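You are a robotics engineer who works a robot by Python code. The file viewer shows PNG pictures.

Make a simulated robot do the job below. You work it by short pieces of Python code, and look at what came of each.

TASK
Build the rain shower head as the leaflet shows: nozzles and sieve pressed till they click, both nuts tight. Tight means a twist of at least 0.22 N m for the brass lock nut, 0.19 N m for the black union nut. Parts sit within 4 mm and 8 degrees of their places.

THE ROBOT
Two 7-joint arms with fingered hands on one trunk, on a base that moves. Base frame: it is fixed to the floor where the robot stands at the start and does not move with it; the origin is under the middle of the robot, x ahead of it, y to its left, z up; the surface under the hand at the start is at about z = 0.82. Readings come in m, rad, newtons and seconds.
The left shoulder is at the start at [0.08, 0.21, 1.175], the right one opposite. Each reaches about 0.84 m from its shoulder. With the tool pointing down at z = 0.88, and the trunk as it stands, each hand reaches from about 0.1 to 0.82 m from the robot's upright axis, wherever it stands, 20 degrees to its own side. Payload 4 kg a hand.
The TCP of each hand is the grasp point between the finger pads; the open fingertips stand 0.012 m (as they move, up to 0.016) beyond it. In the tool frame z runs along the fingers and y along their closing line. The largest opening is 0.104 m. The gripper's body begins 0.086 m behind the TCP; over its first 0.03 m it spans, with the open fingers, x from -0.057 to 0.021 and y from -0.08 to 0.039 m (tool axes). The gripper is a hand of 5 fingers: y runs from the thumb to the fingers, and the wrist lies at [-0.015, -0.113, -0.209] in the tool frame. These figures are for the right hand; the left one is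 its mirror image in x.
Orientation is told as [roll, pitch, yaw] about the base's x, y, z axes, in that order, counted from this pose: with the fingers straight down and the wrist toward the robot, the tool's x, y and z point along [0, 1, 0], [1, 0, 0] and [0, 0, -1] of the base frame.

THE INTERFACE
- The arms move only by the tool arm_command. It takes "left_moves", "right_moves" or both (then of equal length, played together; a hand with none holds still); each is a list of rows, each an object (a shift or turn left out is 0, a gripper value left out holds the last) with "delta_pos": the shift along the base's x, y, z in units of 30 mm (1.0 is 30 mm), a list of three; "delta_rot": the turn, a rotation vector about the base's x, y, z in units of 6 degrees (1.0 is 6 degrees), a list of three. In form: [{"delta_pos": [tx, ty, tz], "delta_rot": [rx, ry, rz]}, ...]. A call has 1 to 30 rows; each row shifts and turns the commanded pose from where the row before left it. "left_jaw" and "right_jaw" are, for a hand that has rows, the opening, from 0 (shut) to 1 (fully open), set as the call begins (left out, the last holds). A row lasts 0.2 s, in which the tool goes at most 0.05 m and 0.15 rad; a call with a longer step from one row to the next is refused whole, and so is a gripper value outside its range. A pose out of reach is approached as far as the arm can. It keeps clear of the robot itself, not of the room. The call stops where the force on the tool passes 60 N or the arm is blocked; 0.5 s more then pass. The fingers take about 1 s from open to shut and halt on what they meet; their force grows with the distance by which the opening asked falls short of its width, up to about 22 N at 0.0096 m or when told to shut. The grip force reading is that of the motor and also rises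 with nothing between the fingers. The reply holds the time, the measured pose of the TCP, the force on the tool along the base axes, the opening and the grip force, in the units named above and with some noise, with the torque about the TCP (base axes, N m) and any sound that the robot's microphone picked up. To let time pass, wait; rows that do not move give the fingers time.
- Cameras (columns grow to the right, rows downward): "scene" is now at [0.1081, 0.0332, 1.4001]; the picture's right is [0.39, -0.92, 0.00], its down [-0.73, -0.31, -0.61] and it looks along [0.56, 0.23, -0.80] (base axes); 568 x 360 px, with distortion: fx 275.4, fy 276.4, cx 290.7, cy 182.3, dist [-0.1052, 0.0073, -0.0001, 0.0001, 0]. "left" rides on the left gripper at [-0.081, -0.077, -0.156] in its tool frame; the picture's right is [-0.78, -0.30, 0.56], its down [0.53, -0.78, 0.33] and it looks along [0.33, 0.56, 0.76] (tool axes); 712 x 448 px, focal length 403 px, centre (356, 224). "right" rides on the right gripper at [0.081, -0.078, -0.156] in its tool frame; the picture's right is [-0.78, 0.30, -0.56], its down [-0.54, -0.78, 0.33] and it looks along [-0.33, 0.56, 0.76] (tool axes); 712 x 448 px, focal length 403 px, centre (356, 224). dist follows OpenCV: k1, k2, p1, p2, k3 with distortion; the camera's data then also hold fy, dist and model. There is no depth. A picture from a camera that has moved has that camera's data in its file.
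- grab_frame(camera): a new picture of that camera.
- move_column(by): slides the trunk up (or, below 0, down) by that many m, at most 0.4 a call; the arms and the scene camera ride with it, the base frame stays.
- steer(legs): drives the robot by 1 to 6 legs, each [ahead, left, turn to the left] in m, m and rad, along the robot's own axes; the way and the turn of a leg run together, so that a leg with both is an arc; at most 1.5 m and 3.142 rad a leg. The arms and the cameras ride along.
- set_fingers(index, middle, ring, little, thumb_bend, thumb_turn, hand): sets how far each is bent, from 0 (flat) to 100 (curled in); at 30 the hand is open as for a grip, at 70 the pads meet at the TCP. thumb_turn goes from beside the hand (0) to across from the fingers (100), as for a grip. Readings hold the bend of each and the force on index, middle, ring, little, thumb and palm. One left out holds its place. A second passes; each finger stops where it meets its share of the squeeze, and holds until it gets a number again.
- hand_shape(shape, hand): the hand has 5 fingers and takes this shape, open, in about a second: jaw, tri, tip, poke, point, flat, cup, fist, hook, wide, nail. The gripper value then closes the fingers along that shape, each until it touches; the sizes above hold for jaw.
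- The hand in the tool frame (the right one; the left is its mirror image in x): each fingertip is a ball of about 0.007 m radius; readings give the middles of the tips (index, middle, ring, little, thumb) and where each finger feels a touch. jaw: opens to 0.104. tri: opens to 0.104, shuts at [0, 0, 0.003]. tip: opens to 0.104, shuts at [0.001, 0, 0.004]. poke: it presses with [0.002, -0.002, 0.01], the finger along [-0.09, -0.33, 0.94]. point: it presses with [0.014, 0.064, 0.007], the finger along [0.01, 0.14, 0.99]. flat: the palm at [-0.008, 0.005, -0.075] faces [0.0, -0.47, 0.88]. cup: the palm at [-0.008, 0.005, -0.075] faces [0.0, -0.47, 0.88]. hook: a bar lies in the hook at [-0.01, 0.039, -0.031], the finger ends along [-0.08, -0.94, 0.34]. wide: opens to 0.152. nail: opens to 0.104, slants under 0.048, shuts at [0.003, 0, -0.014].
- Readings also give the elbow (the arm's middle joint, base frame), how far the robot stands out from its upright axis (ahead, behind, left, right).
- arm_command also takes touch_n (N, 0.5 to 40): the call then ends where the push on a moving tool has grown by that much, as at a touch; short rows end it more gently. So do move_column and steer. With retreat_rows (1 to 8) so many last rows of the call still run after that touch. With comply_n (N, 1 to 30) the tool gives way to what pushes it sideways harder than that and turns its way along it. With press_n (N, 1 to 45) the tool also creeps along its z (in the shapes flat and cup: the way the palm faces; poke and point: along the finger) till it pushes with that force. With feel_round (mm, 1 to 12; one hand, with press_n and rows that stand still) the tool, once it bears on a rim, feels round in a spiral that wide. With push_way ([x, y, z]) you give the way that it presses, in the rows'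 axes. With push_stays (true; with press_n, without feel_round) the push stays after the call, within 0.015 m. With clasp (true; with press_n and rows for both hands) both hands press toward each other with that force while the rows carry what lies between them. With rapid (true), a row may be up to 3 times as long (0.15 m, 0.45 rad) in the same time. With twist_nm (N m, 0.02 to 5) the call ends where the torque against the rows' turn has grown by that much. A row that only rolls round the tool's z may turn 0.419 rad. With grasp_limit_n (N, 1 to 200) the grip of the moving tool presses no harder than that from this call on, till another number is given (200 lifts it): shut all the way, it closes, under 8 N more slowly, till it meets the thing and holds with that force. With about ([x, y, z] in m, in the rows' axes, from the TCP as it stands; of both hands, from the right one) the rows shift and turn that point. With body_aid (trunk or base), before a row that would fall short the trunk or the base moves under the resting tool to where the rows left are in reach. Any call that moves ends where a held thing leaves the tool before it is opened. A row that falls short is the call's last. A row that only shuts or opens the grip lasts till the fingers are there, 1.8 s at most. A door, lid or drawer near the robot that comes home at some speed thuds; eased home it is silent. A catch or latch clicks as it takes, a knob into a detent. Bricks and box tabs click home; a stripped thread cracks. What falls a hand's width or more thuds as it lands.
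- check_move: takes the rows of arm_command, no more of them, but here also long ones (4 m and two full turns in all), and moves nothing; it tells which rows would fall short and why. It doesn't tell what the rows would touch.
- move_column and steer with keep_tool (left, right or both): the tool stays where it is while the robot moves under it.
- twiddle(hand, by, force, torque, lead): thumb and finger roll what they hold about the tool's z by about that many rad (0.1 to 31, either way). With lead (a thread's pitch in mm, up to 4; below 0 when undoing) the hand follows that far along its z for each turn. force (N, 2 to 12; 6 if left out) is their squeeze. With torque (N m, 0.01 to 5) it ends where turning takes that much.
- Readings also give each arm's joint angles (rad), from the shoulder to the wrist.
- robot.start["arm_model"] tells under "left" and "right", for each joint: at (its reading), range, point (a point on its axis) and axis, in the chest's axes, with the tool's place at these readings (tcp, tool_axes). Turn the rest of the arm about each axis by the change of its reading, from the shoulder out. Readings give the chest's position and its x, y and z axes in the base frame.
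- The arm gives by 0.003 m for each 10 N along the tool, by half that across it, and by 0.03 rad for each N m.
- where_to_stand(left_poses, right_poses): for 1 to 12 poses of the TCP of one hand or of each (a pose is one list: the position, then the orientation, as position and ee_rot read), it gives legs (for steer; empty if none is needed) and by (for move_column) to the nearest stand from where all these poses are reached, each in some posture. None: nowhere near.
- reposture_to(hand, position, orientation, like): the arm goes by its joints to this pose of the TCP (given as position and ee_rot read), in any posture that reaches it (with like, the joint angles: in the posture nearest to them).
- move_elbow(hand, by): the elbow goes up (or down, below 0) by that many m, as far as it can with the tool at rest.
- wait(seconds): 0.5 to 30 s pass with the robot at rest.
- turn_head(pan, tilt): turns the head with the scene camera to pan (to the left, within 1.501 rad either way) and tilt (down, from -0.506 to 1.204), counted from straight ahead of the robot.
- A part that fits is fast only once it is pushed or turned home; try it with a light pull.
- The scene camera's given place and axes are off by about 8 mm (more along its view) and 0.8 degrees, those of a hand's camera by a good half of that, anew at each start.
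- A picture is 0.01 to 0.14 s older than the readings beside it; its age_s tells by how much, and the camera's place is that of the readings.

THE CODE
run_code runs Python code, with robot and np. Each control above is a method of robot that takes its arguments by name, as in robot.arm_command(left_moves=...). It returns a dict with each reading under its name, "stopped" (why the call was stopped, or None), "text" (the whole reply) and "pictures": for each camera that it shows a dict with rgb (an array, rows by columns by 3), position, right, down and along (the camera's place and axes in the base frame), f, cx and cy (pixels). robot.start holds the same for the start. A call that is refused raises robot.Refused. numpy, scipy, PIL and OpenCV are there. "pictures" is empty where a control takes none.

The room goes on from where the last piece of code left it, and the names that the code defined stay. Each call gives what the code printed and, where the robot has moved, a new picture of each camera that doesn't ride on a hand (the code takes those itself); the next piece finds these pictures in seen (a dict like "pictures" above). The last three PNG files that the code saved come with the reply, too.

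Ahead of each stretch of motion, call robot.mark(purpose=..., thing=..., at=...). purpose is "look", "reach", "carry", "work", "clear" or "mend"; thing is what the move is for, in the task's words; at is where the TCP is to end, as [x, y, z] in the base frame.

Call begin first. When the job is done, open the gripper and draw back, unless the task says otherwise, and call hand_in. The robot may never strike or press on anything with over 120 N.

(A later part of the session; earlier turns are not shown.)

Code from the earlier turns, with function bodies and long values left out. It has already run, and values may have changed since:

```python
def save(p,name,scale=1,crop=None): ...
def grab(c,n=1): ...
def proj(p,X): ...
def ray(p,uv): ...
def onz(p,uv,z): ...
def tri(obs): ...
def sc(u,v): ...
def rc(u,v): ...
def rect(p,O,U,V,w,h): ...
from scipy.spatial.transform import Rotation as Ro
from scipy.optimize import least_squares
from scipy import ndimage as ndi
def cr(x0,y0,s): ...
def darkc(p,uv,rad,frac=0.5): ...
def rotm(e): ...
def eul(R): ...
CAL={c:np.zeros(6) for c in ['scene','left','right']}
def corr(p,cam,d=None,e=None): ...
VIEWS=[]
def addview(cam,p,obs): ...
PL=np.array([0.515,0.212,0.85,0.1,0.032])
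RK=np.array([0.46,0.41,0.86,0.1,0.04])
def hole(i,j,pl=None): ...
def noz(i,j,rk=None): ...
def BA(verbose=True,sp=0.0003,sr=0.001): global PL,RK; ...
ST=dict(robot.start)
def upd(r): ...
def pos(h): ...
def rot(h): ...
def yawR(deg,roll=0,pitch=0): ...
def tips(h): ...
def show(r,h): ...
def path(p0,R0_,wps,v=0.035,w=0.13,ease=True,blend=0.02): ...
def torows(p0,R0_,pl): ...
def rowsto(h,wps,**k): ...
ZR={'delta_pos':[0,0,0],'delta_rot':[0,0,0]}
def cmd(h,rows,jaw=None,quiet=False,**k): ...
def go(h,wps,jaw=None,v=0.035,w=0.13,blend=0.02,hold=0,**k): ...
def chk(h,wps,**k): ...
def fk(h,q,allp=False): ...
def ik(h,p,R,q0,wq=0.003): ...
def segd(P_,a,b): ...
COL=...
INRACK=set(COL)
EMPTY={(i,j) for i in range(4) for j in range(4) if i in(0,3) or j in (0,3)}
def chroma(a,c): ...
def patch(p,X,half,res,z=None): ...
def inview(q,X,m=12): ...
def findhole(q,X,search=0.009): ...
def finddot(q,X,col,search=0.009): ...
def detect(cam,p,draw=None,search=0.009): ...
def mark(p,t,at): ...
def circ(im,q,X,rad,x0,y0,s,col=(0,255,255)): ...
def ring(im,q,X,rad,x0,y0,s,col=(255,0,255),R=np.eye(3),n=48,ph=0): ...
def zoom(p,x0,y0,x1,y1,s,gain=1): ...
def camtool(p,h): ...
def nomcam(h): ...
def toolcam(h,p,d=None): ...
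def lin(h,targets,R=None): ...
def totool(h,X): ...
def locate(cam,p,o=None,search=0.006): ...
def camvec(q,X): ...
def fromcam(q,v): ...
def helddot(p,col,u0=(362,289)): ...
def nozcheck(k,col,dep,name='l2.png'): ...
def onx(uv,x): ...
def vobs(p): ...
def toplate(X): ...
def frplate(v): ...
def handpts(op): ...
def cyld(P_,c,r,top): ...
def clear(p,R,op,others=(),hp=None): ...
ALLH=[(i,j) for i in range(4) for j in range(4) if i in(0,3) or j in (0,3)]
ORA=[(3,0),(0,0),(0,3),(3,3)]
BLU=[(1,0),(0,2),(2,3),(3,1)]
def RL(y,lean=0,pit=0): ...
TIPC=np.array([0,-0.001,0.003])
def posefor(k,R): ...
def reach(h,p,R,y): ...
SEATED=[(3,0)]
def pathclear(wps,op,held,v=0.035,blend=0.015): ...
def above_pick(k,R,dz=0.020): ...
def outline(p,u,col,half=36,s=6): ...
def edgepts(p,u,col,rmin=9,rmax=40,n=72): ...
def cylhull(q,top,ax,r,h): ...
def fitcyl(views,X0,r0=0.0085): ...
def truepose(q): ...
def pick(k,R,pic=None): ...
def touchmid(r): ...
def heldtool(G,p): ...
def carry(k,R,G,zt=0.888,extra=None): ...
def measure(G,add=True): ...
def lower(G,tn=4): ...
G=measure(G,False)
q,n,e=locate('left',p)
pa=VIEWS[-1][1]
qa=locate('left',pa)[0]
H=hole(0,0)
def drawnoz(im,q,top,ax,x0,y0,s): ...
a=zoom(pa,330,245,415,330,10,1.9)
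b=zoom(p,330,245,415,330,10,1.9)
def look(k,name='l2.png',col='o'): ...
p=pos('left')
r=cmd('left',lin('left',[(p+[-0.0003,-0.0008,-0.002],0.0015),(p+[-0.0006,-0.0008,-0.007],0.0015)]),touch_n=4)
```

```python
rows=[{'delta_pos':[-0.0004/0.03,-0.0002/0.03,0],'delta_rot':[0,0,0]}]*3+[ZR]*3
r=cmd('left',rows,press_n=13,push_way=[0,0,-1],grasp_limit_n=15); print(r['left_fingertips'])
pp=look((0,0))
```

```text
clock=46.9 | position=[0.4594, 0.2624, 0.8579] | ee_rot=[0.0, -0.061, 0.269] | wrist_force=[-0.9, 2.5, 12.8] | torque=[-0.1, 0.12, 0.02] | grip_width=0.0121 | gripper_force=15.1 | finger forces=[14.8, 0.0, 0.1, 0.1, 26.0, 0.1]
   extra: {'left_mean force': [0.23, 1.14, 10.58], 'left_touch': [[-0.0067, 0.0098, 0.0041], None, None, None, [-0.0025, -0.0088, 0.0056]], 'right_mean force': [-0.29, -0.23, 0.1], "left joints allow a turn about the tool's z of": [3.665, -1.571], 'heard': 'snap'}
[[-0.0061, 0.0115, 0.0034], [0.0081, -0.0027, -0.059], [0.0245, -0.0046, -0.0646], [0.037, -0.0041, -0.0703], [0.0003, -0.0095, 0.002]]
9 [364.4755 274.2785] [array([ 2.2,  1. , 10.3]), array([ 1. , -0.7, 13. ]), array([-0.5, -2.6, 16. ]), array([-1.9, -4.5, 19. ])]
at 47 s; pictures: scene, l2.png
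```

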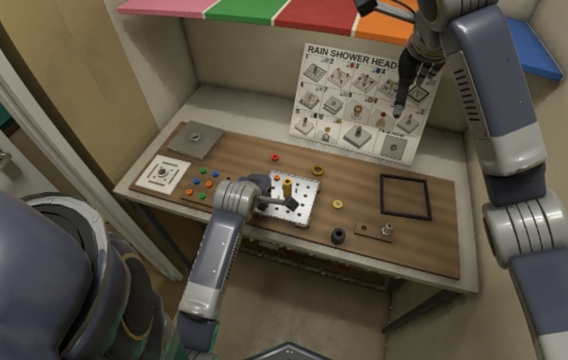

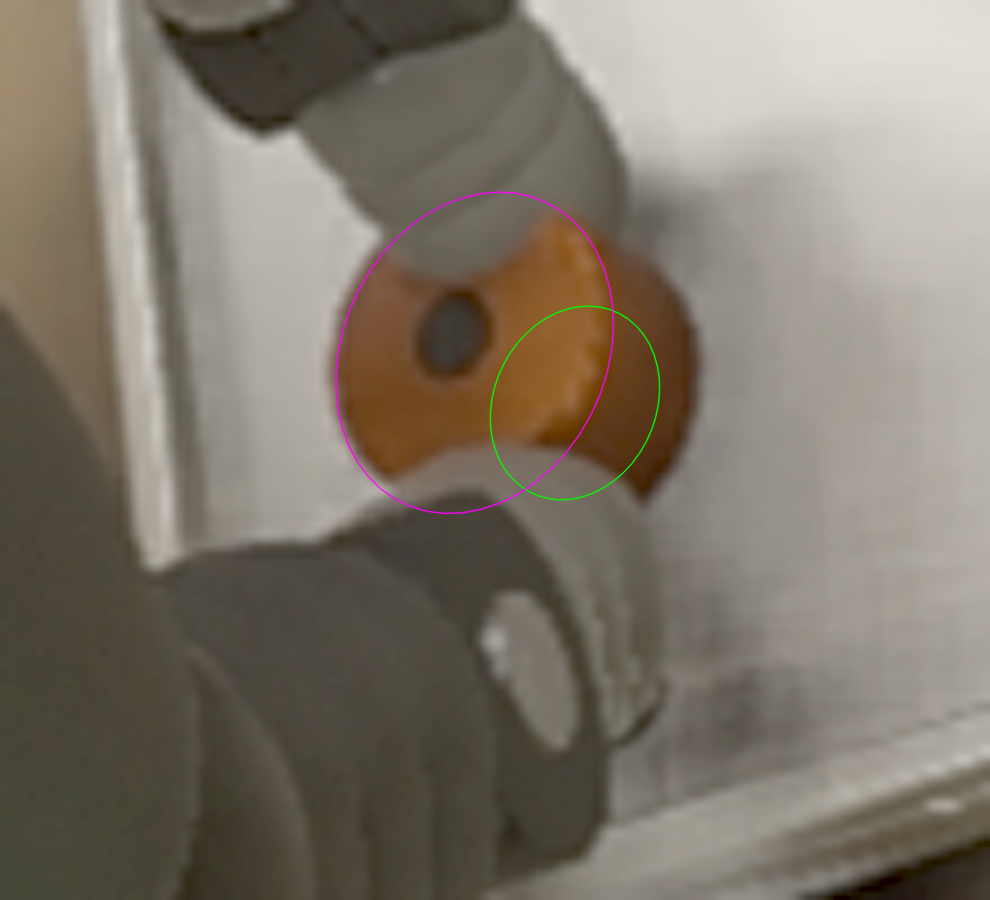

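```python
def release_and_reach(kh,kr,R,col,zt=0.886,jaw=0.027,extra=None,out=None):
    """let go at hole kh, go above rack place kr"""
    nm={'o':'orange','b':'blue','g':'green'}
    EMPTY.discard(kh); 
    p=pos('left'); F=np.array(ST['left_wrist_force']); sag=max(F[2],0)*0.0005
    mark('clear',nm[G['col']]+' nozzle',p+[0,0,0.02])
    rows=[{'delta_pos':[0.0001*max(F[2],0)/0.03,0,0.6*sag/0.03],'delta_rot':[0,0,0]},{'delta_pos':[0,0,(0.4*sag+0.002)/0.03],'delta_rot':[0,0,0]},{'delta_pos':[0,0,0.008/0.03],'delta_rot':[0,0,0]},{'delta_pos':[0,0,0.01/0.03],'delta_rot':[0,0,0]}]
    r=cmd('left',rows,jaw=jaw,quiet=True); print('released',r['left_position'],r['left_grip_width'],r.get('heard'),r['stopped'])
    if kh not in SEATED: SEATED.append(kh)
    p=grab('left',3); q,n,e=locate('left',p)
    for k in SEATED:
        f=finddot(q,hole(*k)+[0,0,0.0103],'o' if k in ORA else 'b' if k in BLU else 'g',0.006)
        if f: print('   seated',k,np.round((f[1]-hole(*k))*1e3,1),'n',n); DOTS.setdefault(k,[]).append((q,f[0],n))
    save(p,'l.png',2)
    if kr is None: return
    A=above_pick(kr,R); p=pos('left'); zt=max(zt,p[2])
    wps=[(np.array([p[0],p[1],zt]),None)]+(extra or [])+[(np.array([A[0],A[1],max(0.886,A[2]+0.012) if zt<0.9 else 0.905]),R),(A,None)]
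    c=pathclear(wps,0.008,False,blend=0.012); print('path clearance',c); assert c.min()>1.5
    mark('reach',nm[col]+' nozzle',above_pick(kr,R,0))
    r=go('left',wps,v=0.04,blend=0.014,jaw=0.032)
DOTS={}
R=RL(10,0,0)
release_and_reach((0,0),(1,1),R,'o')
BA(False); print(PL,RK,CAL['left'])
```

```text
released [0.4577, 0.2621, 0.8766] 0.0267 None None
   seated (3, 0) [ 2.6  1.5 10.3] n 11
   seated (0, 0) [ 1.   0.7 10.3] n 11
path clearance [32.8 26.7 11.1 13.9]
clock=50.6 | position=[0.4654, 0.4452, 0.8777] | ee_rot=[-0.004, -0.002, 0.173] | wrist_force=[-0.3, 0.2, -0.8] | torque=[0.01, 0.0, 0.0] | grip_width=0.0301 | gripper_force=0.2 | finger forces=[0.1, 0.1, 0.0, 0.1, 0.0, 0.0]
   extra: {"left joints allow a turn about the tool's z of": [2.618, -3.316]}
[0.5165 0.2182 0.8467 0.1089 0.032 ] [0.464  0.4235 0.8542 0.1093 0.042 ] [-0.0048  0.0048  0.0041 -0.0084  0.008  -0.0065]
at 51 s; pictures: scene, l.png
```

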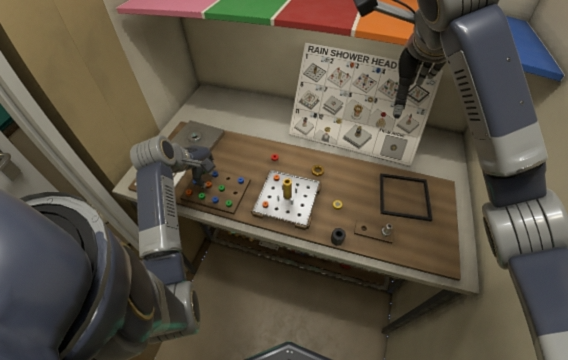

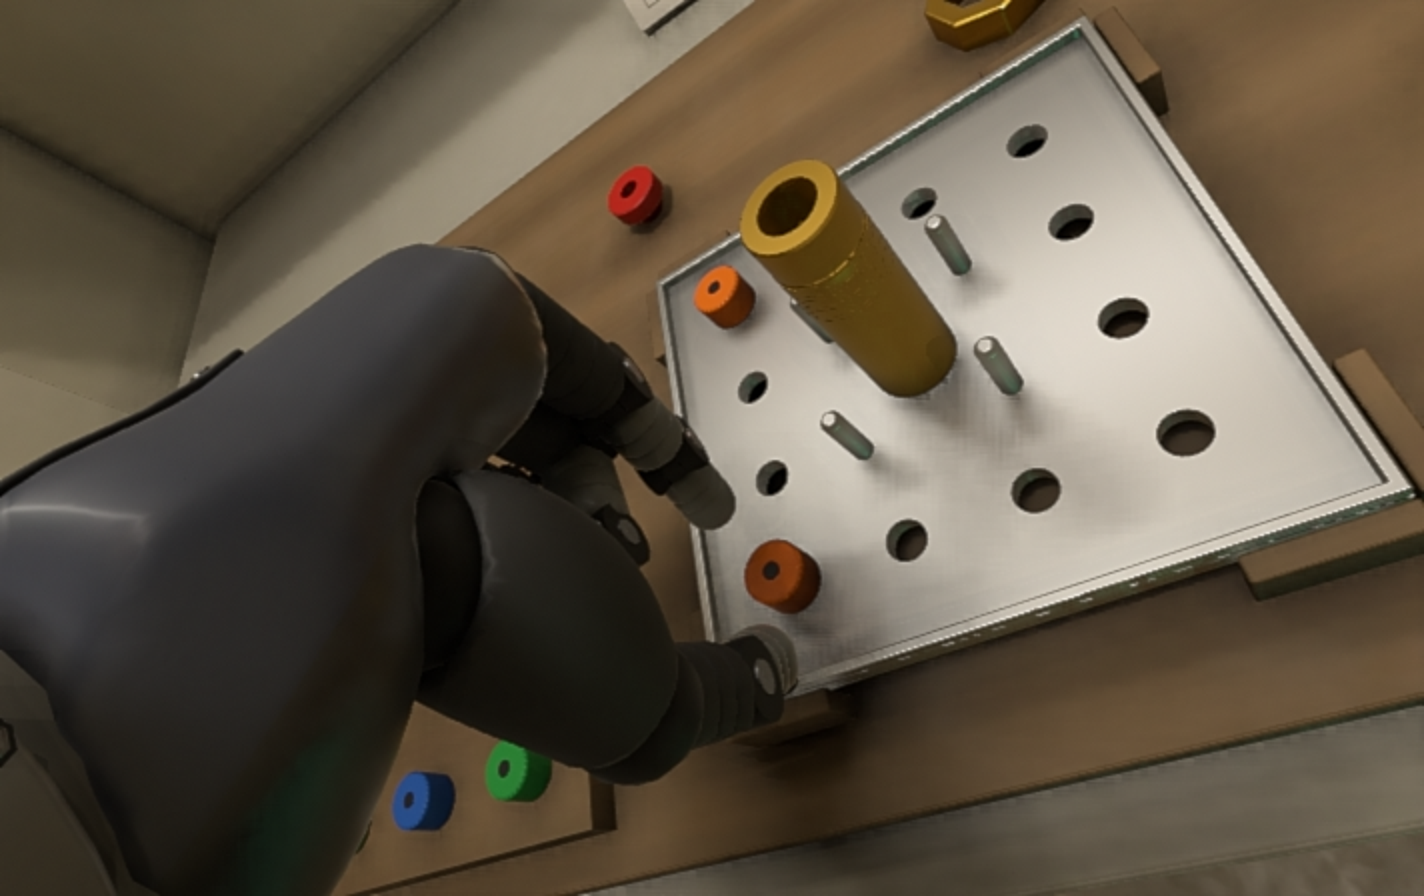

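```python
def pick(k,R,lim=7):
    p=grab('left',3)
    o=detect('left',p); q,n,e=locate('left',p,o); tp,tR=truepose(q)
    if n>=4: addview('left',p,o)
    f=finddot(q,noz(*k),COL[k],0.004); N=f[1] if f else noz(*k)
    d=N+[0,0,-0.003]-(tp+tR@TIPC); print('pick n',n,'dot',np.round((N-noz(*k))*1e3,1) if f else None,'move',np.round(d*1e3,1),'pose err',np.round((tp-pos('left'))*1e3,1))
    assert np.linalg.norm(d[:2])<0.006 and -0.030<d[2]<-0.012
    p0=pos('left'); t=p0+d
    rows=lin('left',[(np.array([t[0],t[1],max(t[2]+0.011,p0[2]-0.005)]),0.007),(t+[0,0,0.002],0.005),(t-[0,0,0.004],0.0013)])
    r=cmd('left',rows,quiet=True,touch_n=2); print('   down',np.round((pos('left')-t)*1e3,1),bool(r['stopped']),r.get('left_touch'))
    p=grab('left',2); q,n,e=locate('left',p); tp,tR=truepose(q); f=finddot(q,noz(*k),COL[k],0.004); N=f[1] if f else N
    off=N-[0,0,0.003]-(tp+tR@TIPC); print('   off',np.round(off*1e3,1)); assert np.abs(off).max()<0.004
    r=cmd('left',[{'delta_pos':[float(off[0]/0.03),float(off[1]/0.03),0.0002/0.03],'delta_rot':[0,0,0]},ZR],jaw=0,grasp_limit_n=lim)
    print('   tips',r['left_fingertips'][0],r['left_fingertips'][4])
    INRACK.discard(k)
    p=grab('left',3); q,n,e=locate('left',p); tp,tR=truepose(q); u=helddot(p,COL[k],proj(q,N)); X=onz(q,u,RK[2])
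    G=dict(col=COL[k],dep=camvec(q,X)[2],th=(X-tp)@tR,u=u)
    print('   in rack',np.round((X-N)*1e3,1),'tool',np.round(G['th']*1e3,1),u)
    im=zoom(p,300,230,430,350,7,1.5); ring(im,q,N-[0,0,.0003],0.0085,300,230,7); ring(im,q,N-[0,0,.0103],0.0085,300,230,7,(0,255,255)); save(im,'l3.png')
    return G
G=pick((1,1),R)
```

```text
pick n 8 dot [ 0.  0. -0.] move [ -2.4  -0.2 -22.1] pose err [-0.3 -0.5 -1.4]
   down [-3.1 -0.9 -0.6] True [[-0.003, 0.0246, 0.011], None, None, None, [-0.003, -0.0289, 0.0127]]
   off [ 0.8  1.1 -0.2]
clock=53.5 | position=[0.4621, 0.4452, 0.8565] | ee_rot=[-0.004, -0.003, 0.173] | wrist_force=[0.4, 1.0, 1.4] | torque=[-0.03, -0.02, 0.01] | grip_width=0.0105 | gripper_force=2.6 | finger forces=[2.6, 0.0, 0.1, 0.1, 1.1, 0.1]
   extra: {'left_touch': [[-0.0016, 0.0128, 0.0084], None, None, None, [-0.0003, -0.0076, 0.0031]], "left joints allow a turn about the tool's z of": [2.618, -3.316]}
   tips [-0.0001, 0.014, 0.0056] [0.0, -0.0144, 0.0031]
   in rack [0.7 0.2 0. ] tool [0.1 0.4 1.1] [365.1363 285.8689]
at 53 s; pictures: scene, l3.png
```

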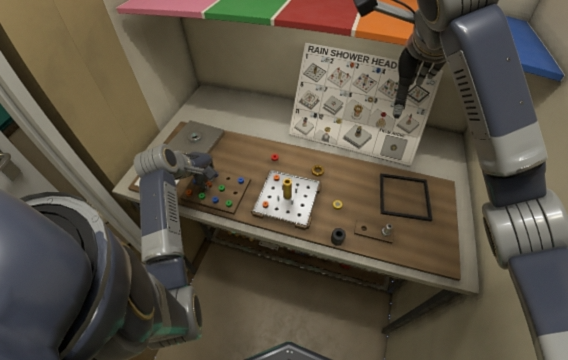

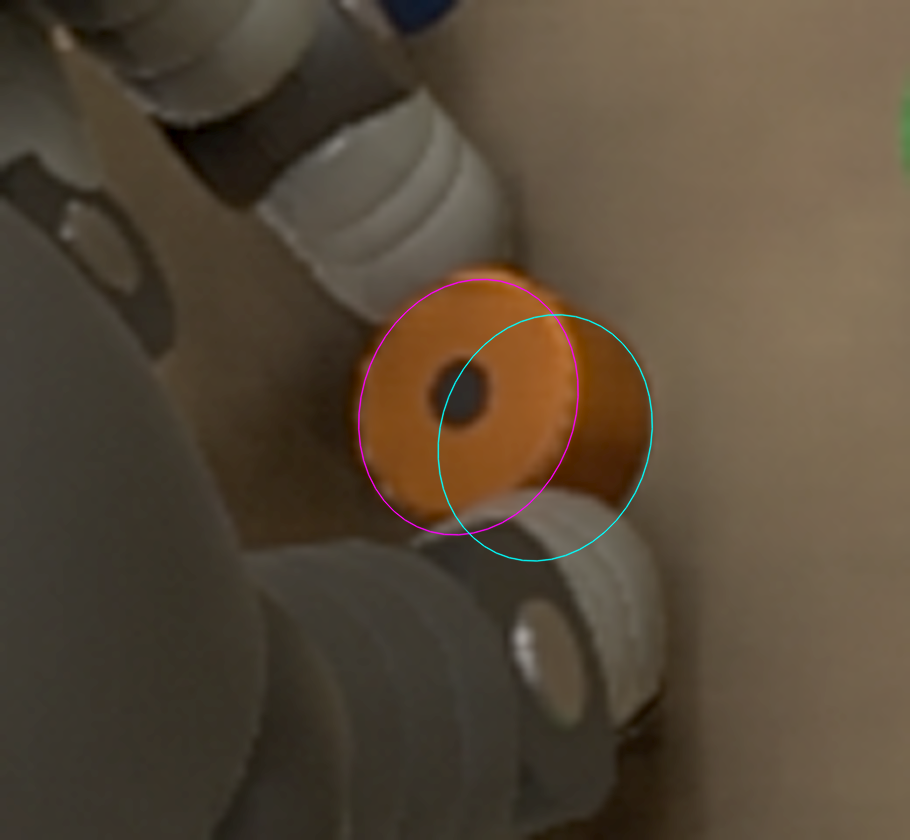

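```python
NM={'o':'orange','b':'blue','g':'green'}
def plan_over(a,b,R,op,held,pre):
    """lowest safe arc from a (rack side) to b (plate side) or the other way; pre = first waypoints"""
    toplate_=abs(b[1]-PL[1])<abs(a[1]-PL[1]); P_,Q=(b,a) if toplate_ else (a,b)
    for zt in [0.890,0.90,0.915,0.93,0.94,0.95]:
        m=Q+(P_-Q)*0.5; w=[np.array([Q[0],Q[1],max(0.886,Q[2]+0.012)]),np.array([m[0],m[1],zt]),np.array([P_[0],P_[1],zt])]
        if not toplate_: w=w[::-1]
        R0_=rot('left'); Rm=Ro.from_rotvec(Ro.from_matrix(R@R0_.T).as_rotvec()*0.4).as_matrix()@R0_
        wps=pre+[(w[0],None),(w[1],Rm),(w[2],R),(b,None)]
        c=pathclear(wps,op,held,blend=0.012); cend=min(min(clear(P_,R if toplate_ else R0_,op,SEATED)),0.010)*1000
        if c[:3].min()>=min(cend-1.5,7): break
    print('path zt',zt,'clearance',c); assert c[:3].min()>2
    return wps
def carry(k,R,G):
    G['tm']=[]; G['k']=k
    p=pos('left'); tgt=hole(*k)+[0,0,0.0235]-R@(G['th']-[0.0003,0.0003,0.0005])
    wps=plan_over(p,tgt,R,0,True,[(p+[0,0,0.011],None)])[1:]
    pl=[(p+[0,0,0.004],rot('left')),(p+[0,0,0.011],rot('left'))]; pl+=path(pl[-1][0],rot('left'),wps,v=0.035,blend=0.012)
    mark('carry',NM[G['col']]+' nozzle',hole(*k)+[0,0,0.011])
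    r=cmd('left',torows(p,rot('left'),pl)); print('   tips',r['left_fingertips'][0],r['left_fingertips'][4])
    if touchmid(r) is not None: G['tm'].append(touchmid(r))
    return measure(G)
def heldtool(G,p):
    u=helddot(p,G['col'],G['u']); qt=toolcam('left',p); d=ray(qt,u)
    Rr=rot('left'); up=Rr.T@[0,0,1]
    X0=qt['position']+d*((G['th']-qt['position'])@up)/(d@up)
    dv=d/(d@up)   # change of the point per unit of lift
    if G['tm']:
        ym=np.mean([t[1] for t in G['tm']]); sy=0.0008
        l1=(ym-X0[1])/dv[1]; s1=sy/abs(dv[1]); l=(l1/s1**2+0.0005/0.0008**2)/(1/s1**2+1/0.0008**2)
    else: l=0.0005
    return X0+dv*l,u,l
p=grab('left',3); print(helddot(p,'o',G['u']))
G=carry((3,3),R,G)
```

```text
[365.161  285.8352]
path zt 0.93 clearance [ 7.5 20.5 53.3  9.2]
clock=56.7 | position=[0.5712, 0.1766, 0.871] | ee_rot=[-0.002, 0.005, 0.174] | wrist_force=[-0.1, 0.4, -0.1] | torque=[0.0, 0.02, 0.0] | grip_width=0.012 | gripper_force=7.2 | finger forces=[6.4, 0.0, 0.0, 0.0, 6.5, 0.1]
   extra: {'left_touch': [[-0.0009, 0.0078, 0.0037], None, None, None, [-0.0004, -0.008, 0.0032]], "left joints allow a turn about the tool's z of": [2.269, -2.094]}
   tips [-0.0011, 0.0122, 0.004] [-0.0005, -0.0139, 0.0029]
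   n 1 u [365.4458 285.1084] lift 0.7 tool [-0.6  0.3  0.4] dot-hole [ 3.5  0.3 23.3] pose err [ 1.3 -0.1 -0.6]
at 57 s; pictures: scene, l2.png
```

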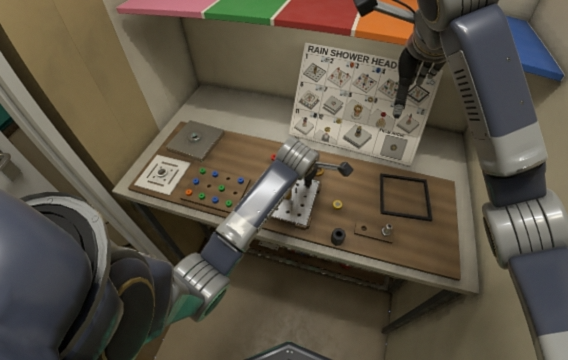

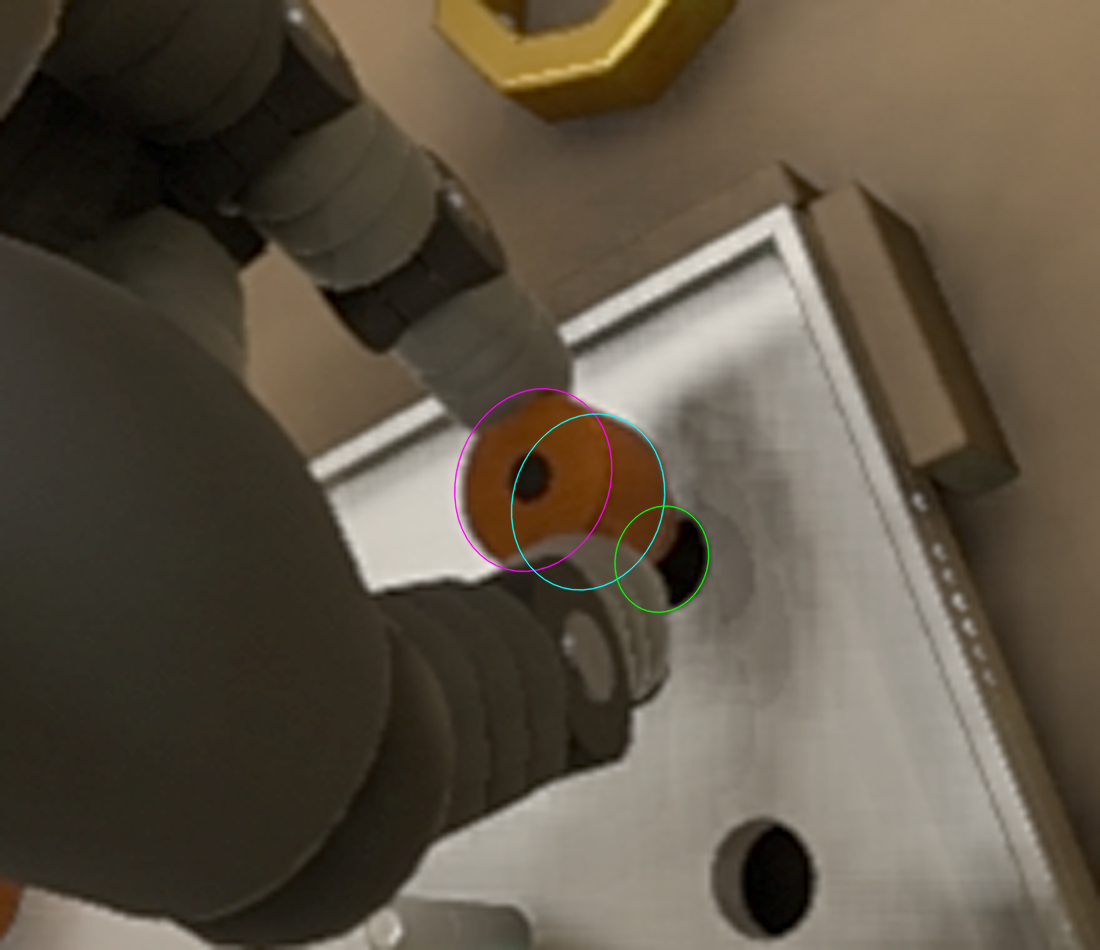

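```python
def lower(G,tn=3):
    k=G['k']; mark('work',NM[G['col']]+' nozzle',hole(*k)+[0,0,0.011])
    d=G['d']
    if np.hypot(d[0],d[1])>0.0013:
        p=pos('left'); cmd('left',lin('left',[(p-np.array([d[0],d[1],max(0,d[2]-0.0218)]),0.003)]),quiet=True); measure(G,False); d=G['d']
        if np.hypot(d[0],d[1])>0.0025: return None
    p=pos('left'); t=p-np.array([d[0],d[1],0]); seat=t-[0,0,d[2]-0.0103]; G['seat']=seat
    r=cmd('left',lin('left',[(t-[0,0,0.0008],0.003),(seat-[0,0,0.001],0.0018)]),touch_n=tn)
    print('   from seat',np.round((pos('left')-seat)*1e3,1)); measure(G,False); return r
save(G['pic'],'l.png',2)
r=lower(G)
```

```text
n 2 u [365.5147 285.1104] lift 0.7 tool [-0.6  0.3  0.4] dot-hole [-1.2 -0.9 20.4] pose err [ 0.5 -0.1 -0.6]
clock=59.1 | position=[0.5671, 0.1759, 0.8648] | ee_rot=[-0.002, 0.005, 0.174] | wrist_force=[1.0, 0.3, -0.5] | torque=[0.07, -0.02, 0.03] | grip_width=0.0106 | gripper_force=7.4 | finger forces=[6.4, 0.1, 0.1, 0.0, 5.8, 0.1]
   STOP: stopped in row 5 (left hand): the force on the tool changed by as much as was asked; the commanded pose now lies on the row's line, as far along as the tool got
   extra: {'left_touch': [[-0.0016, 0.0079, 0.0044], None, None, None, [-0.0019, -0.0089, 0.003]], "left joints allow a turn about the tool's z of": [2.269, -2.094], 'stopped in row 5 (left hand)': "the force on the tool changed by as much as was asked; the commanded pose now lies on the row's line, as far along as the tool got"}
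   from seat [-1.4 -0.4  6.8]
   n 1 u [366.5809 285.2169] lift 0.6 tool [-1.   0.   0.5] dot-hole [ 0.1 -0.3 15.6] pose err [ 2.2  0.5 -2. ]
at 59 s; pictures: scene, l.png, l2.png
```

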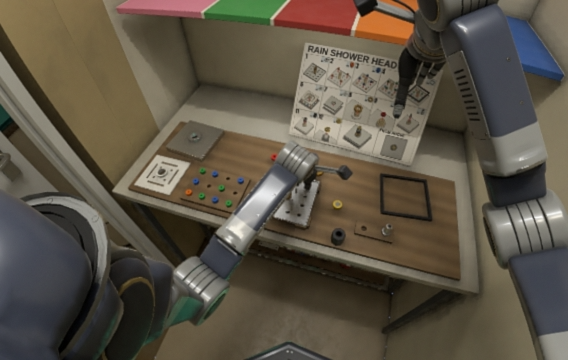

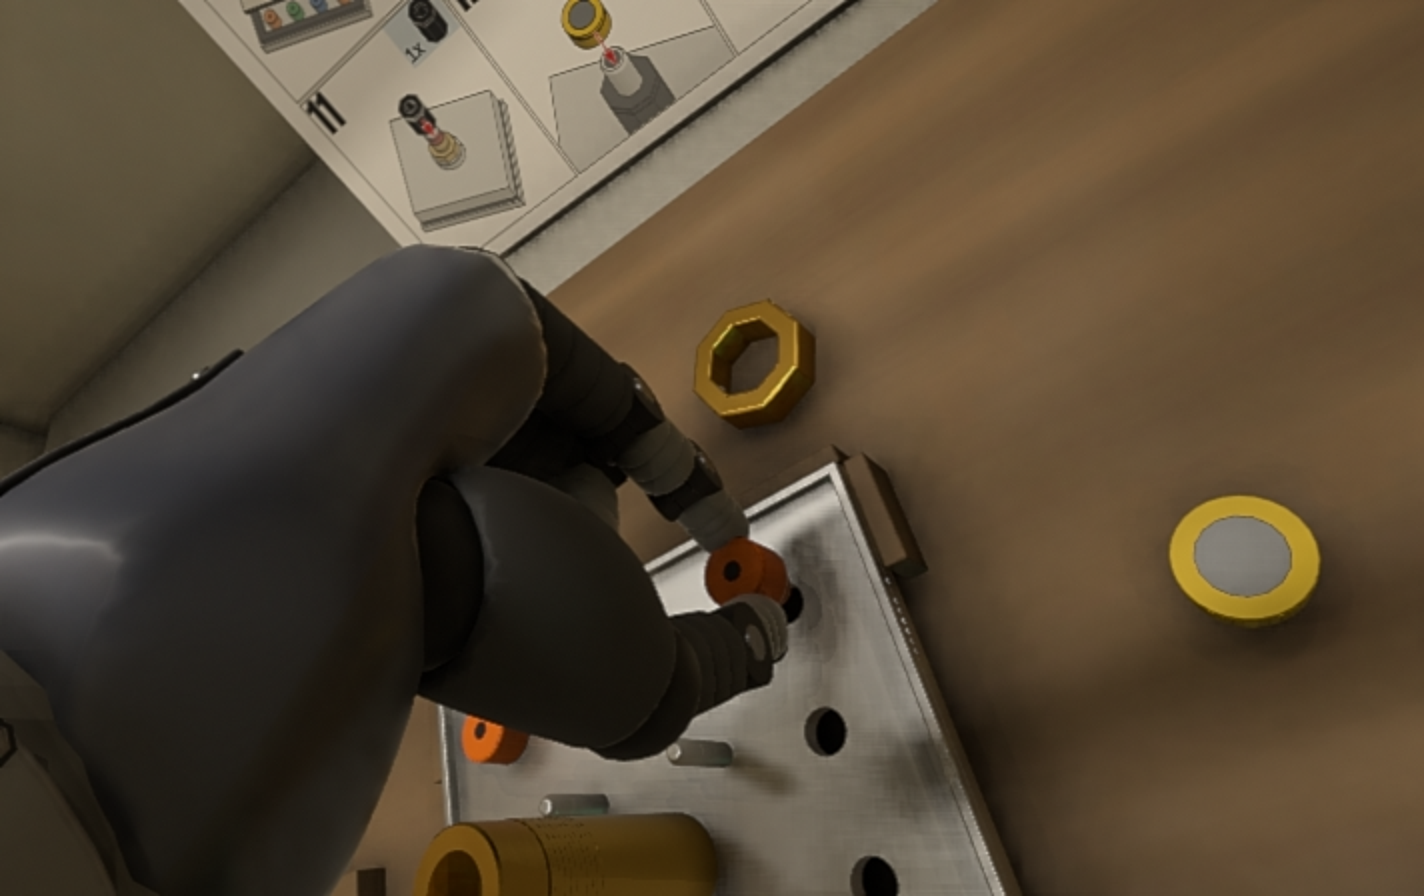

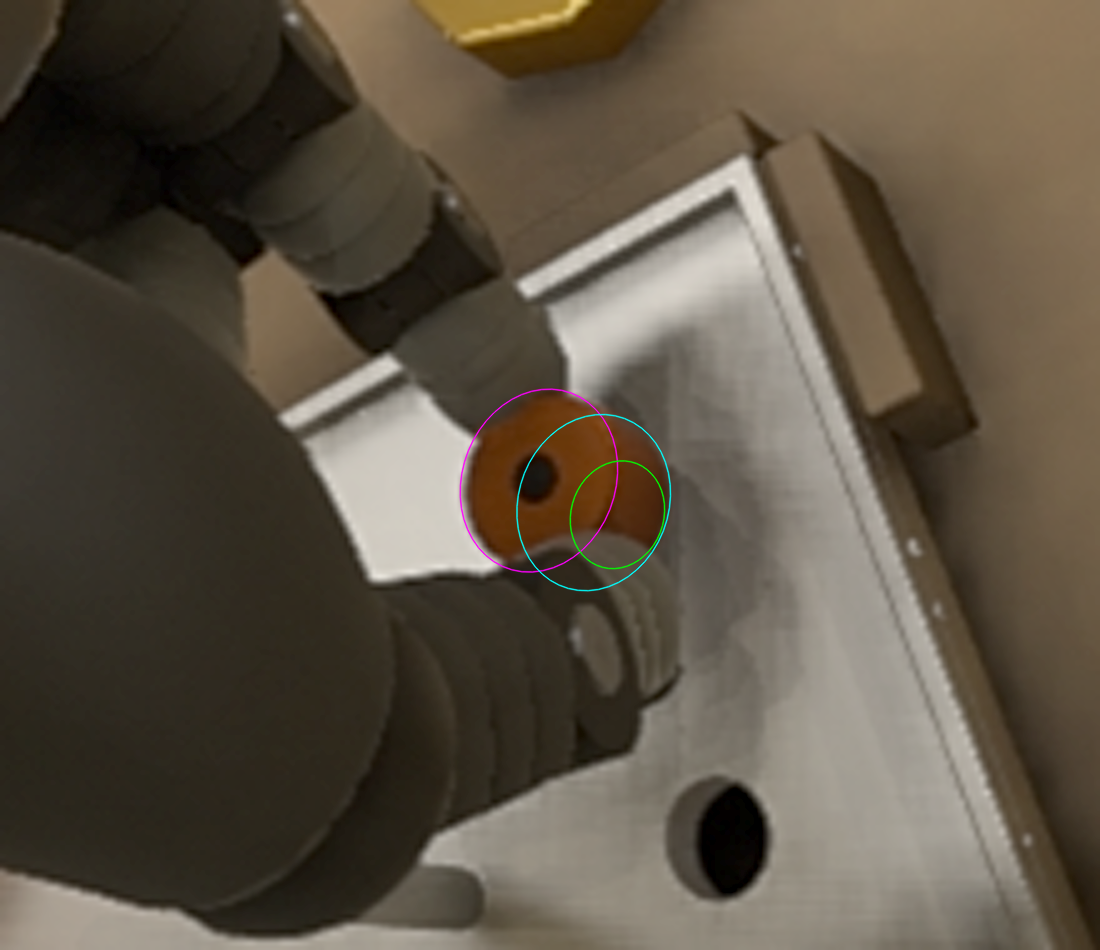

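```python
def press(G,N=12,lim=14):
    p=pos('left'); rad=p[:2]-np.array([0.08,0.21]); rad/=np.linalg.norm(rad); d=-rad*0.00018*N/4
    rows=[{'delta_pos':[float(d[0]/0.03),float(d[1]/0.03),0],'delta_rot':[0,0,0]}]*4+[ZR]*2
    r=cmd('left',rows,press_n=N,push_way=[0,0,-1],grasp_limit_n=lim); print('   tips',r['left_fingertips'][0],r['left_fingertips'][4],'HEARD',r.get('heard'))
    measure(G,False); return r
r=press(G)
```

```text
clock=60.5 | position=[0.5668, 0.1759, 0.8575] | ee_rot=[-0.002, -0.008, 0.175] | wrist_force=[1.7, 0.0, 9.4] | torque=[0.01, -0.1, -0.02] | grip_width=0.0105 | gripper_force=14.1 | finger forces=[18.4, 0.1, 0.0, 0.0, 13.9, 0.0]
   extra: {'left_mean force': [1.48, -0.33, 8.03], 'left_touch': [[-0.0008, 0.0094, 0.0055], None, None, None, [-0.0003, -0.0072, 0.0031]], 'right_mean force': [0.08, 0.07, -0.2], "left joints allow a turn about the tool's z of": [2.269, -1.92], 'heard': 'snap'}
   tips [-0.0007, 0.0126, 0.0044] [-0.0007, -0.0136, 0.0029] HEARD snap
   n 1 u [364.1262 284.9216] lift 0.9 tool [-0.   0.6  0.2] dot-hole [ 0.3  0.5 10.2] pose err [ 2.2  0.2 -0.4]
at 61 s; pictures: scene, l2.png
```

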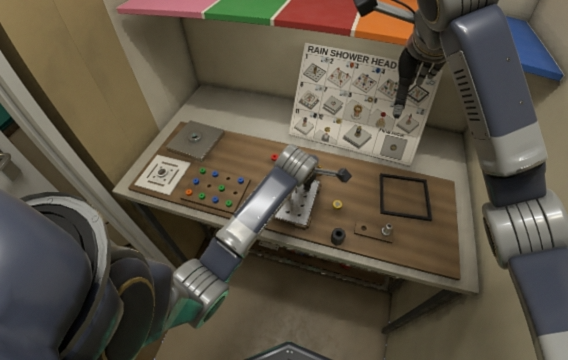

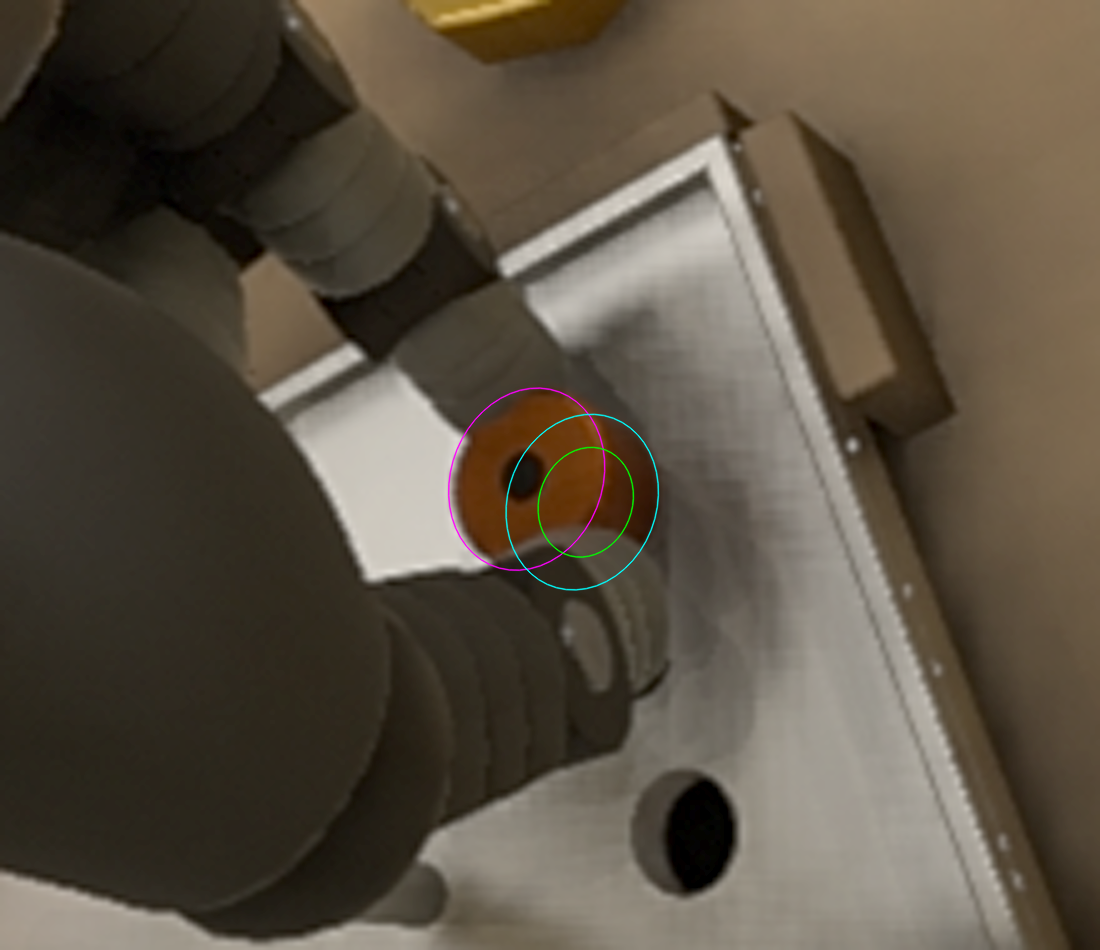

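```python
import re
CMD={h:None for h in['left','right']}
def cpos(h): return pos(h) if CMD[h] is None else CMD[h].copy()
def cmd(h,rows,jaw=None,quiet=False,**k):
    a={h+'_moves':rows}
    if jaw is not None: a[h+'_jaw']=float(np.clip(jaw/0.104,0,1))
    c=cpos(h); r=upd(robot.arm_command(**a,**k)); D=np.array([x.get('delta_pos',[0,0,0]) for x in rows])*0.03
    m=re.search(r'row (\d+)',r['stopped'] or '')
    if m: c=c+D[:int(m.group(1))].sum(0); c[2]=pos(h)[2]
    else: c=c+D.sum(0)
    F=np.array(r[h+'_wrist_force'])
    if 'press_n' in k: c[2]=pos(h)[2]-0.0005*F[2]
    if r['stopped'] and not m or 'about' in k or 'comply_n' in k or 'feel_round' in k or np.linalg.norm(c-pos(h))>0.004+0.0006*np.linalg.norm(F): c=pos(h)
    elif np.linalg.norm(F)<2.2 and np.abs(D).sum()>0.02 and not r['stopped']: c=c+0.3*(pos(h)-c)
    CMD[h]=c
    if not quiet: show(r,h)
    return r
def rowsto(h,wps,**k): return torows(cpos(h),rot(h),path(cpos(h),rot(h),wps,**k))
def release_and_reach(kh,kr,R,jaw=0.026):
    EMPTY.discard(kh)
    p=pos('left'); F=np.array(ST['left_wrist_force']); sag=max(F[2],0)*0.0005
    mark('clear',NM[G['col']]+' nozzle',p+[0,0,0.02])
    rad=np.append(p[:2]-np.array([0.08,0.21]),0); rad/=np.linalg.norm(rad)
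    mk=lambda v:{'delta_pos':[float(x) for x in np.array(v)/0.03],'delta_rot':[0,0,0]}
    rows=[mk(rad*0.00018*max(F[2],0)*0.6+[0,0,0.6*sag]),mk(rad*0.00018*max(F[2],0)*0.4+[0,0,0.4*sag+0.002]),mk([0,0,0.008]),mk([0,0,0.011])]
    r=cmd('left',rows,jaw=jaw,quiet=True); print('released',r['left_position'],r['left_grip_width'],r.get('heard'),r['stopped'],'cmd-meas',np.round((cpos('left')-pos('left'))*1e3,1))
    if kh not in SEATED: SEATED.append(kh)
    p=grab('left',3); q,n,e=locate('left',p)
    for k in SEATED:
        f=finddot(q,hole(*k)+[0,0,0.0103],'o' if k in ORA else 'b' if k in BLU else 'g',0.006)
        if f: print('   seated',k,np.round((f[1]-hole(*k))*1e3,1),'n',n); DOTS.setdefault(k,[]).append((q,f[0],n))
    save(p,'l.png',2)
    if kr is None: return
    A=above_pick(kr,R); wps=plan_over(pos('left'),A,R,0.008,False,[])
    mark('reach',NM[COL[kr]]+' nozzle',above_pick(kr,R,0))
    r=go('left',wps,v=0.04,blend=0.014,jaw=0.032,quiet=True); print('above',r['left_position'],r['stopped'],'cmd-meas',np.round((cpos('left')-pos('left'))*1e3,1))
def carry(k,R,G):
    G['tm']=[]; G['k']=k
    p=cpos('left'); tgt=hole(*k)+[0,0,0.0235]-R@(G['th']-[0.0003,0.0003,0.0005])
    wps=plan_over(p,tgt,R,0,True,[(p+[0,0,0.011],None)])[1:]
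    pl=[(p+[0,0,0.004],rot('left')),(p+[0,0,0.011],rot('left'))]; pl+=path(pl[-1][0],rot('left'),wps,v=0.035,blend=0.012)
    mark('carry',NM[G['col']]+' nozzle',hole(*k)+[0,0,0.011])
    r=cmd('left',torows(p,rot('left'),pl)); print('   tips',r['left_fingertips'][0],r['left_fingertips'][4],'cmd-meas',np.round((cpos('left')-pos('left'))*1e3,1))
    if touchmid(r) is not None: G['tm'].append(touchmid(r))
    return measure(G)
CMD['left']=pos('left')+[-0.002,0,-0.005]
R=RL(15,0,0)
release_and_reach((3,3),(0,0),R)
G=pick((0,0),R)
```

```text
released [0.5661, 0.175, 0.8746] 0.0262 None None cmd-meas [0.3 0.5 2.5]
   seated (3, 3) [ 1.   0.6 10.3] n 1
path zt 0.93 clearance [ 6.  20.7  8.9 14. ]
above [0.4154, 0.4826, 0.8732] None cmd-meas [ 0.6 -0.6  1.2]
pick n 9 dot [-0. -0. -0.] move [  0.   -0.6 -18.4] pose err [ 0.9 -0.2 -0.6]
   down [ 2.  -0.2  1.8] True [[-0.0033, 0.0245, 0.0128], None, None, None, None]
   off [-1.8  0.8 -0.3]
clock=68.4 | position=[0.4155, 0.4811, 0.8562] | ee_rot=[0.002, 0.002, 0.264] | wrist_force=[0.7, 0.7, 1.1] | torque=[0.02, -0.02, 0.0] | grip_width=0.0085 | gripper_force=5.0 | finger forces=[2.4, 0.0, 0.0, 0.0, 1.8, 0.0]
   extra: {'left_touch': [[-0.0016, 0.0101, 0.007], None, None, None, [-0.0006, -0.0091, 0.0038]], "left joints allow a turn about the tool's z of": [2.793, -3.491]}
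   tips [-0.0013, 0.0125, 0.006] [-0.0004, -0.0152, 0.0045]
   in rack [0.2 0.  0. ] tool [ 1.3 -0.5  1.1] [363.6888 288.9182]
at 68 s; pictures: scene, l.png, l3.png
```

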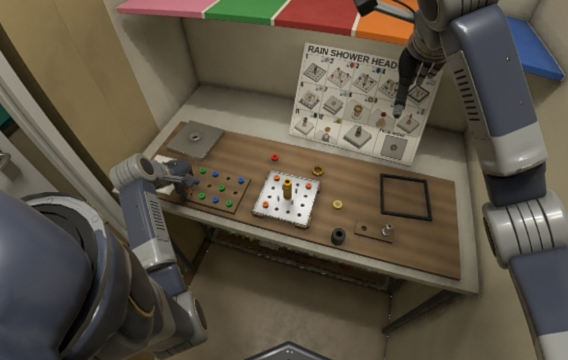

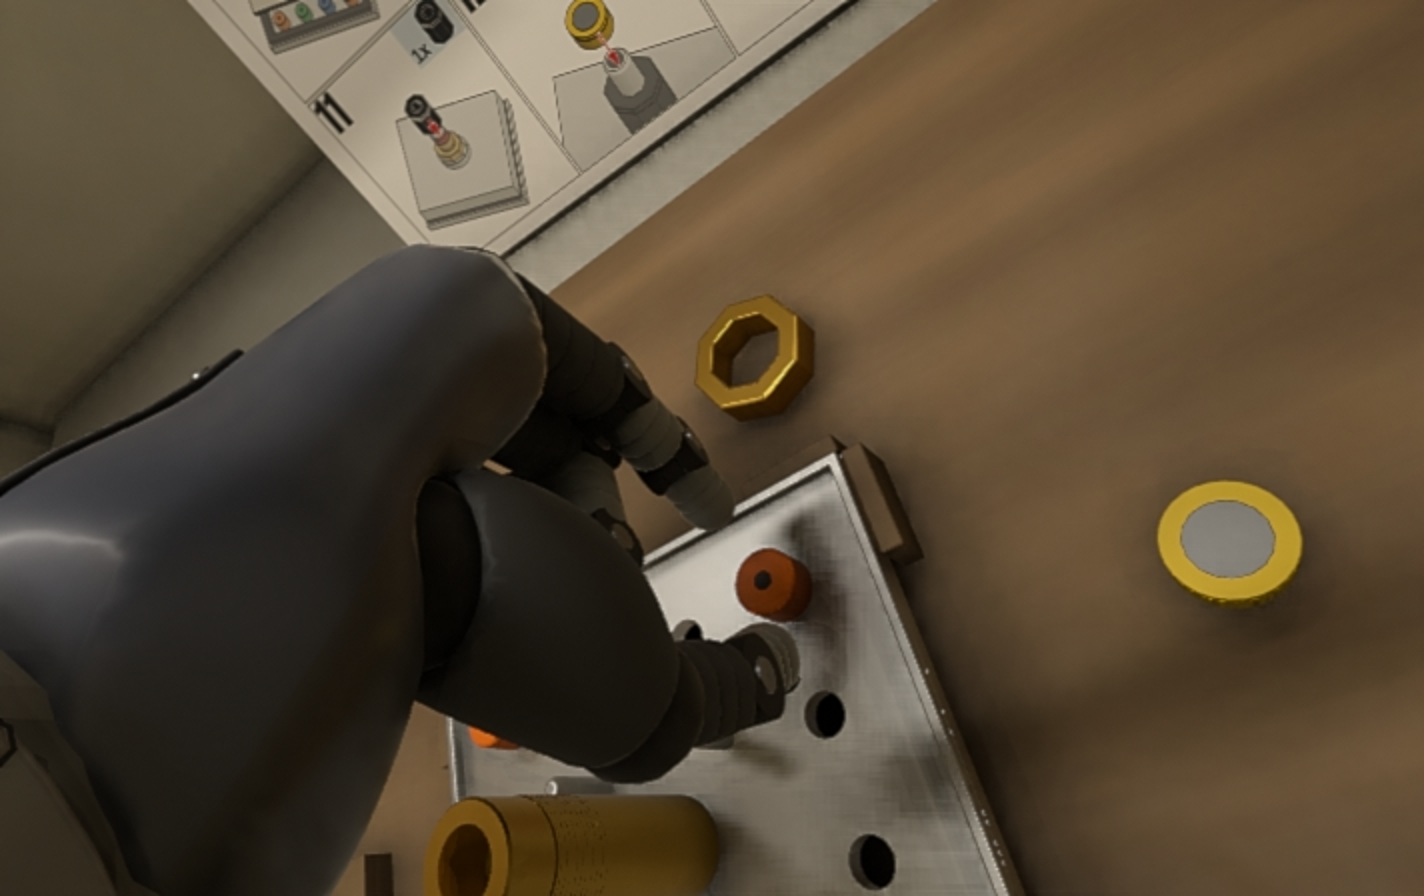

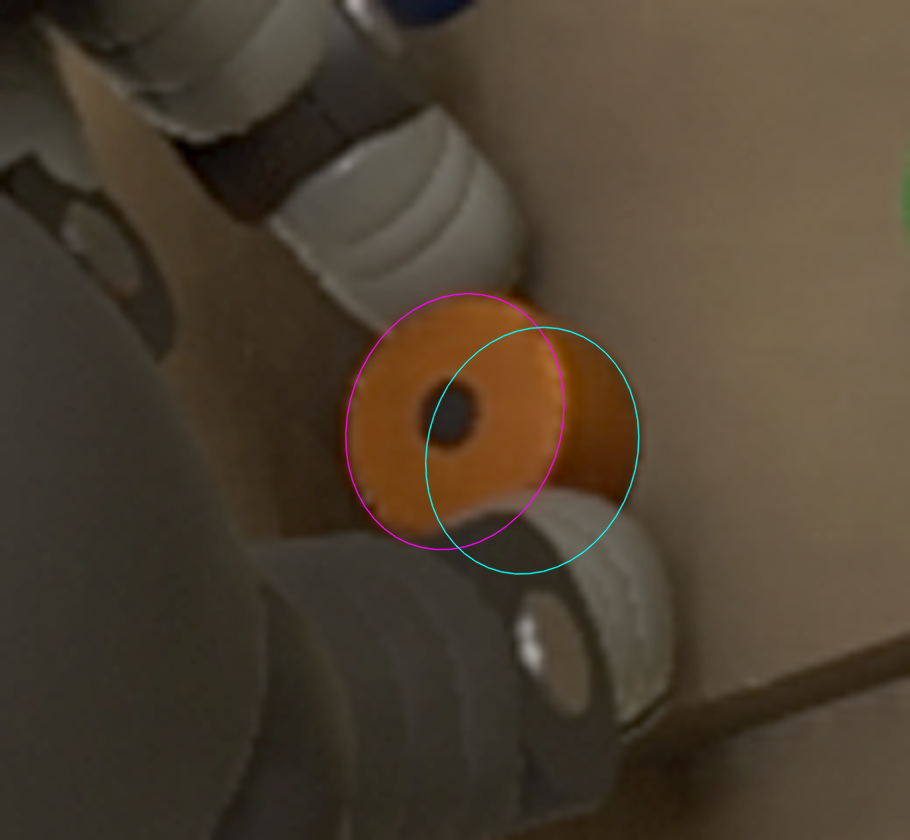

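```python
def findcircle(q,X,r,search,sign=1,chan=None,half=None,res=0.0002,minfrac=0.5,dl=0.0004,thr=0.05):
    half=r+search+0.003 if half is None else half
    im,W=patch(q,X,half,res); g=np.log(im.astype(np.float32).mean(2)+8) if chan is None else chan(im).astype(np.float32)
    g=ndi.gaussian_filter(g,0.0002/res); n=g.shape[0]; c0=(n-1)/2
    t=np.linspace(0,2*np.pi,48,endpoint=False); U=np.stack([np.cos(t),np.sin(t)],1)
    s=np.arange(-search,search+1e-9,0.0002)/res; C=np.stack(np.meshgrid(s,s,indexing='ij'),-1).reshape(-1,2)+c0
    def smp(C,rr): P_=C[:,None,:]+U[None]*rr/res; return ndi.map_coordinates(g,[P_[...,0],P_[...,1]],order=1,mode='nearest')
    sc_=np.tanh(sign*(smp(C,r+dl)-smp(C,r-dl))/(thr*3)).mean(1); c=C[np.argmax(sc_)]
    for it in range(2):
        rr=np.arange(-0.0008,0.00081,0.00005); pr=np.array([smp(c[None],r+x)[0] for x in rr]); gr=sign*np.gradient(pr,axis=0)
        i=gr.argmax(0); ok=(gr.max(0)*16>thr)&(i>0)&(i<len(rr)-1); e=rr[i]
        if ok.sum()<10: return None
        sol=least_squares(lambda x:np.append((U[ok]@x[:2]+x[2]-e[ok])/0.0001,x[2]/0.00003),np.zeros(3),loss='cauchy',x_scale=1e-4)
        c=c+sol.x[:2]/res
    inl=(np.abs(sol.fun[:-1])<2).sum()/48
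    if inl<minfrac: return None
    Y=X+np.array([-(c[0]-c0)*res,-(c[1]-c0)*res,0]); return proj(q,Y),Y,inl
def findhole(q,X,search=0.009):
    if not inview(q,X,6): return None
    return findcircle(q,X,0.0053,min(search,0.005),minfrac=0.62)
for c,p,o in VIEWS:
    if c=='left':
        q=corr(p,'left'); ds=[];nn=0
        for k in ALLH:
            f=findhole(q,hole(*k))
            if f and ('H',)+k in o: ds.append(f[0]-o[('H',)+k])
            elif f: nn+=1
        print(len(ds),sum(1 for k in o if k[0]=='H'),nn,np.round(np.mean(ds,0),2) if ds else '',np.round(np.abs(ds).max(),2) if ds else '')
G=carry((0,3),R,G); detect('left',G['pic'],'l.png');
```

```text
3 11 0 [-0.21 -0.02] 0.31
0 11 0  
6 11 0 [-0.05 -0.09] 0.27
5 8 1 [-0.11 -0.01] 0.43
7 7 0 [-0.12 -0.02] 0.5
9 9 0 [-0.05  0.01] 0.21
9 9 0 [-0.03  0.01] 0.14
0 0 0  
7 8 1 [-0.04 -0.02] 0.29
0 0 0  
0 0 0  
path zt 0.9 clearance [ 7.6 20.5 20.3 11.1]
clock=71.7 | position=[0.4752, 0.1643, 0.8695] | ee_rot=[0.002, 0.002, 0.262] | wrist_force=[0.6, 1.2, 0.1] | torque=[-0.01, 0.0, 0.0] | grip_width=0.0135 | gripper_force=7.1 | finger forces=[6.6, 0.0, 0.1, 0.1, 6.7, 0.0]
   extra: {'left_touch': [[-0.0011, 0.0077, 0.0032], None, None, None, [-0.0004, -0.0091, 0.0029]], "left joints allow a turn about the tool's z of": [3.84, -1.222]}
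   tips [-0.0009, 0.0121, 0.0032] [-0.0003, -0.015, 0.0029] cmd-meas [-0.1  0.2  0.9]
   n 1 u [362.6755 288.1613] lift 0.7 tool [ 1.3 -0.3  0.4] dot-hole [ 3.1 -0.3 22.5] pose err [ 2.5 -0.5  0.2]
at 72 s; pictures: scene, l2.png, l.png
```

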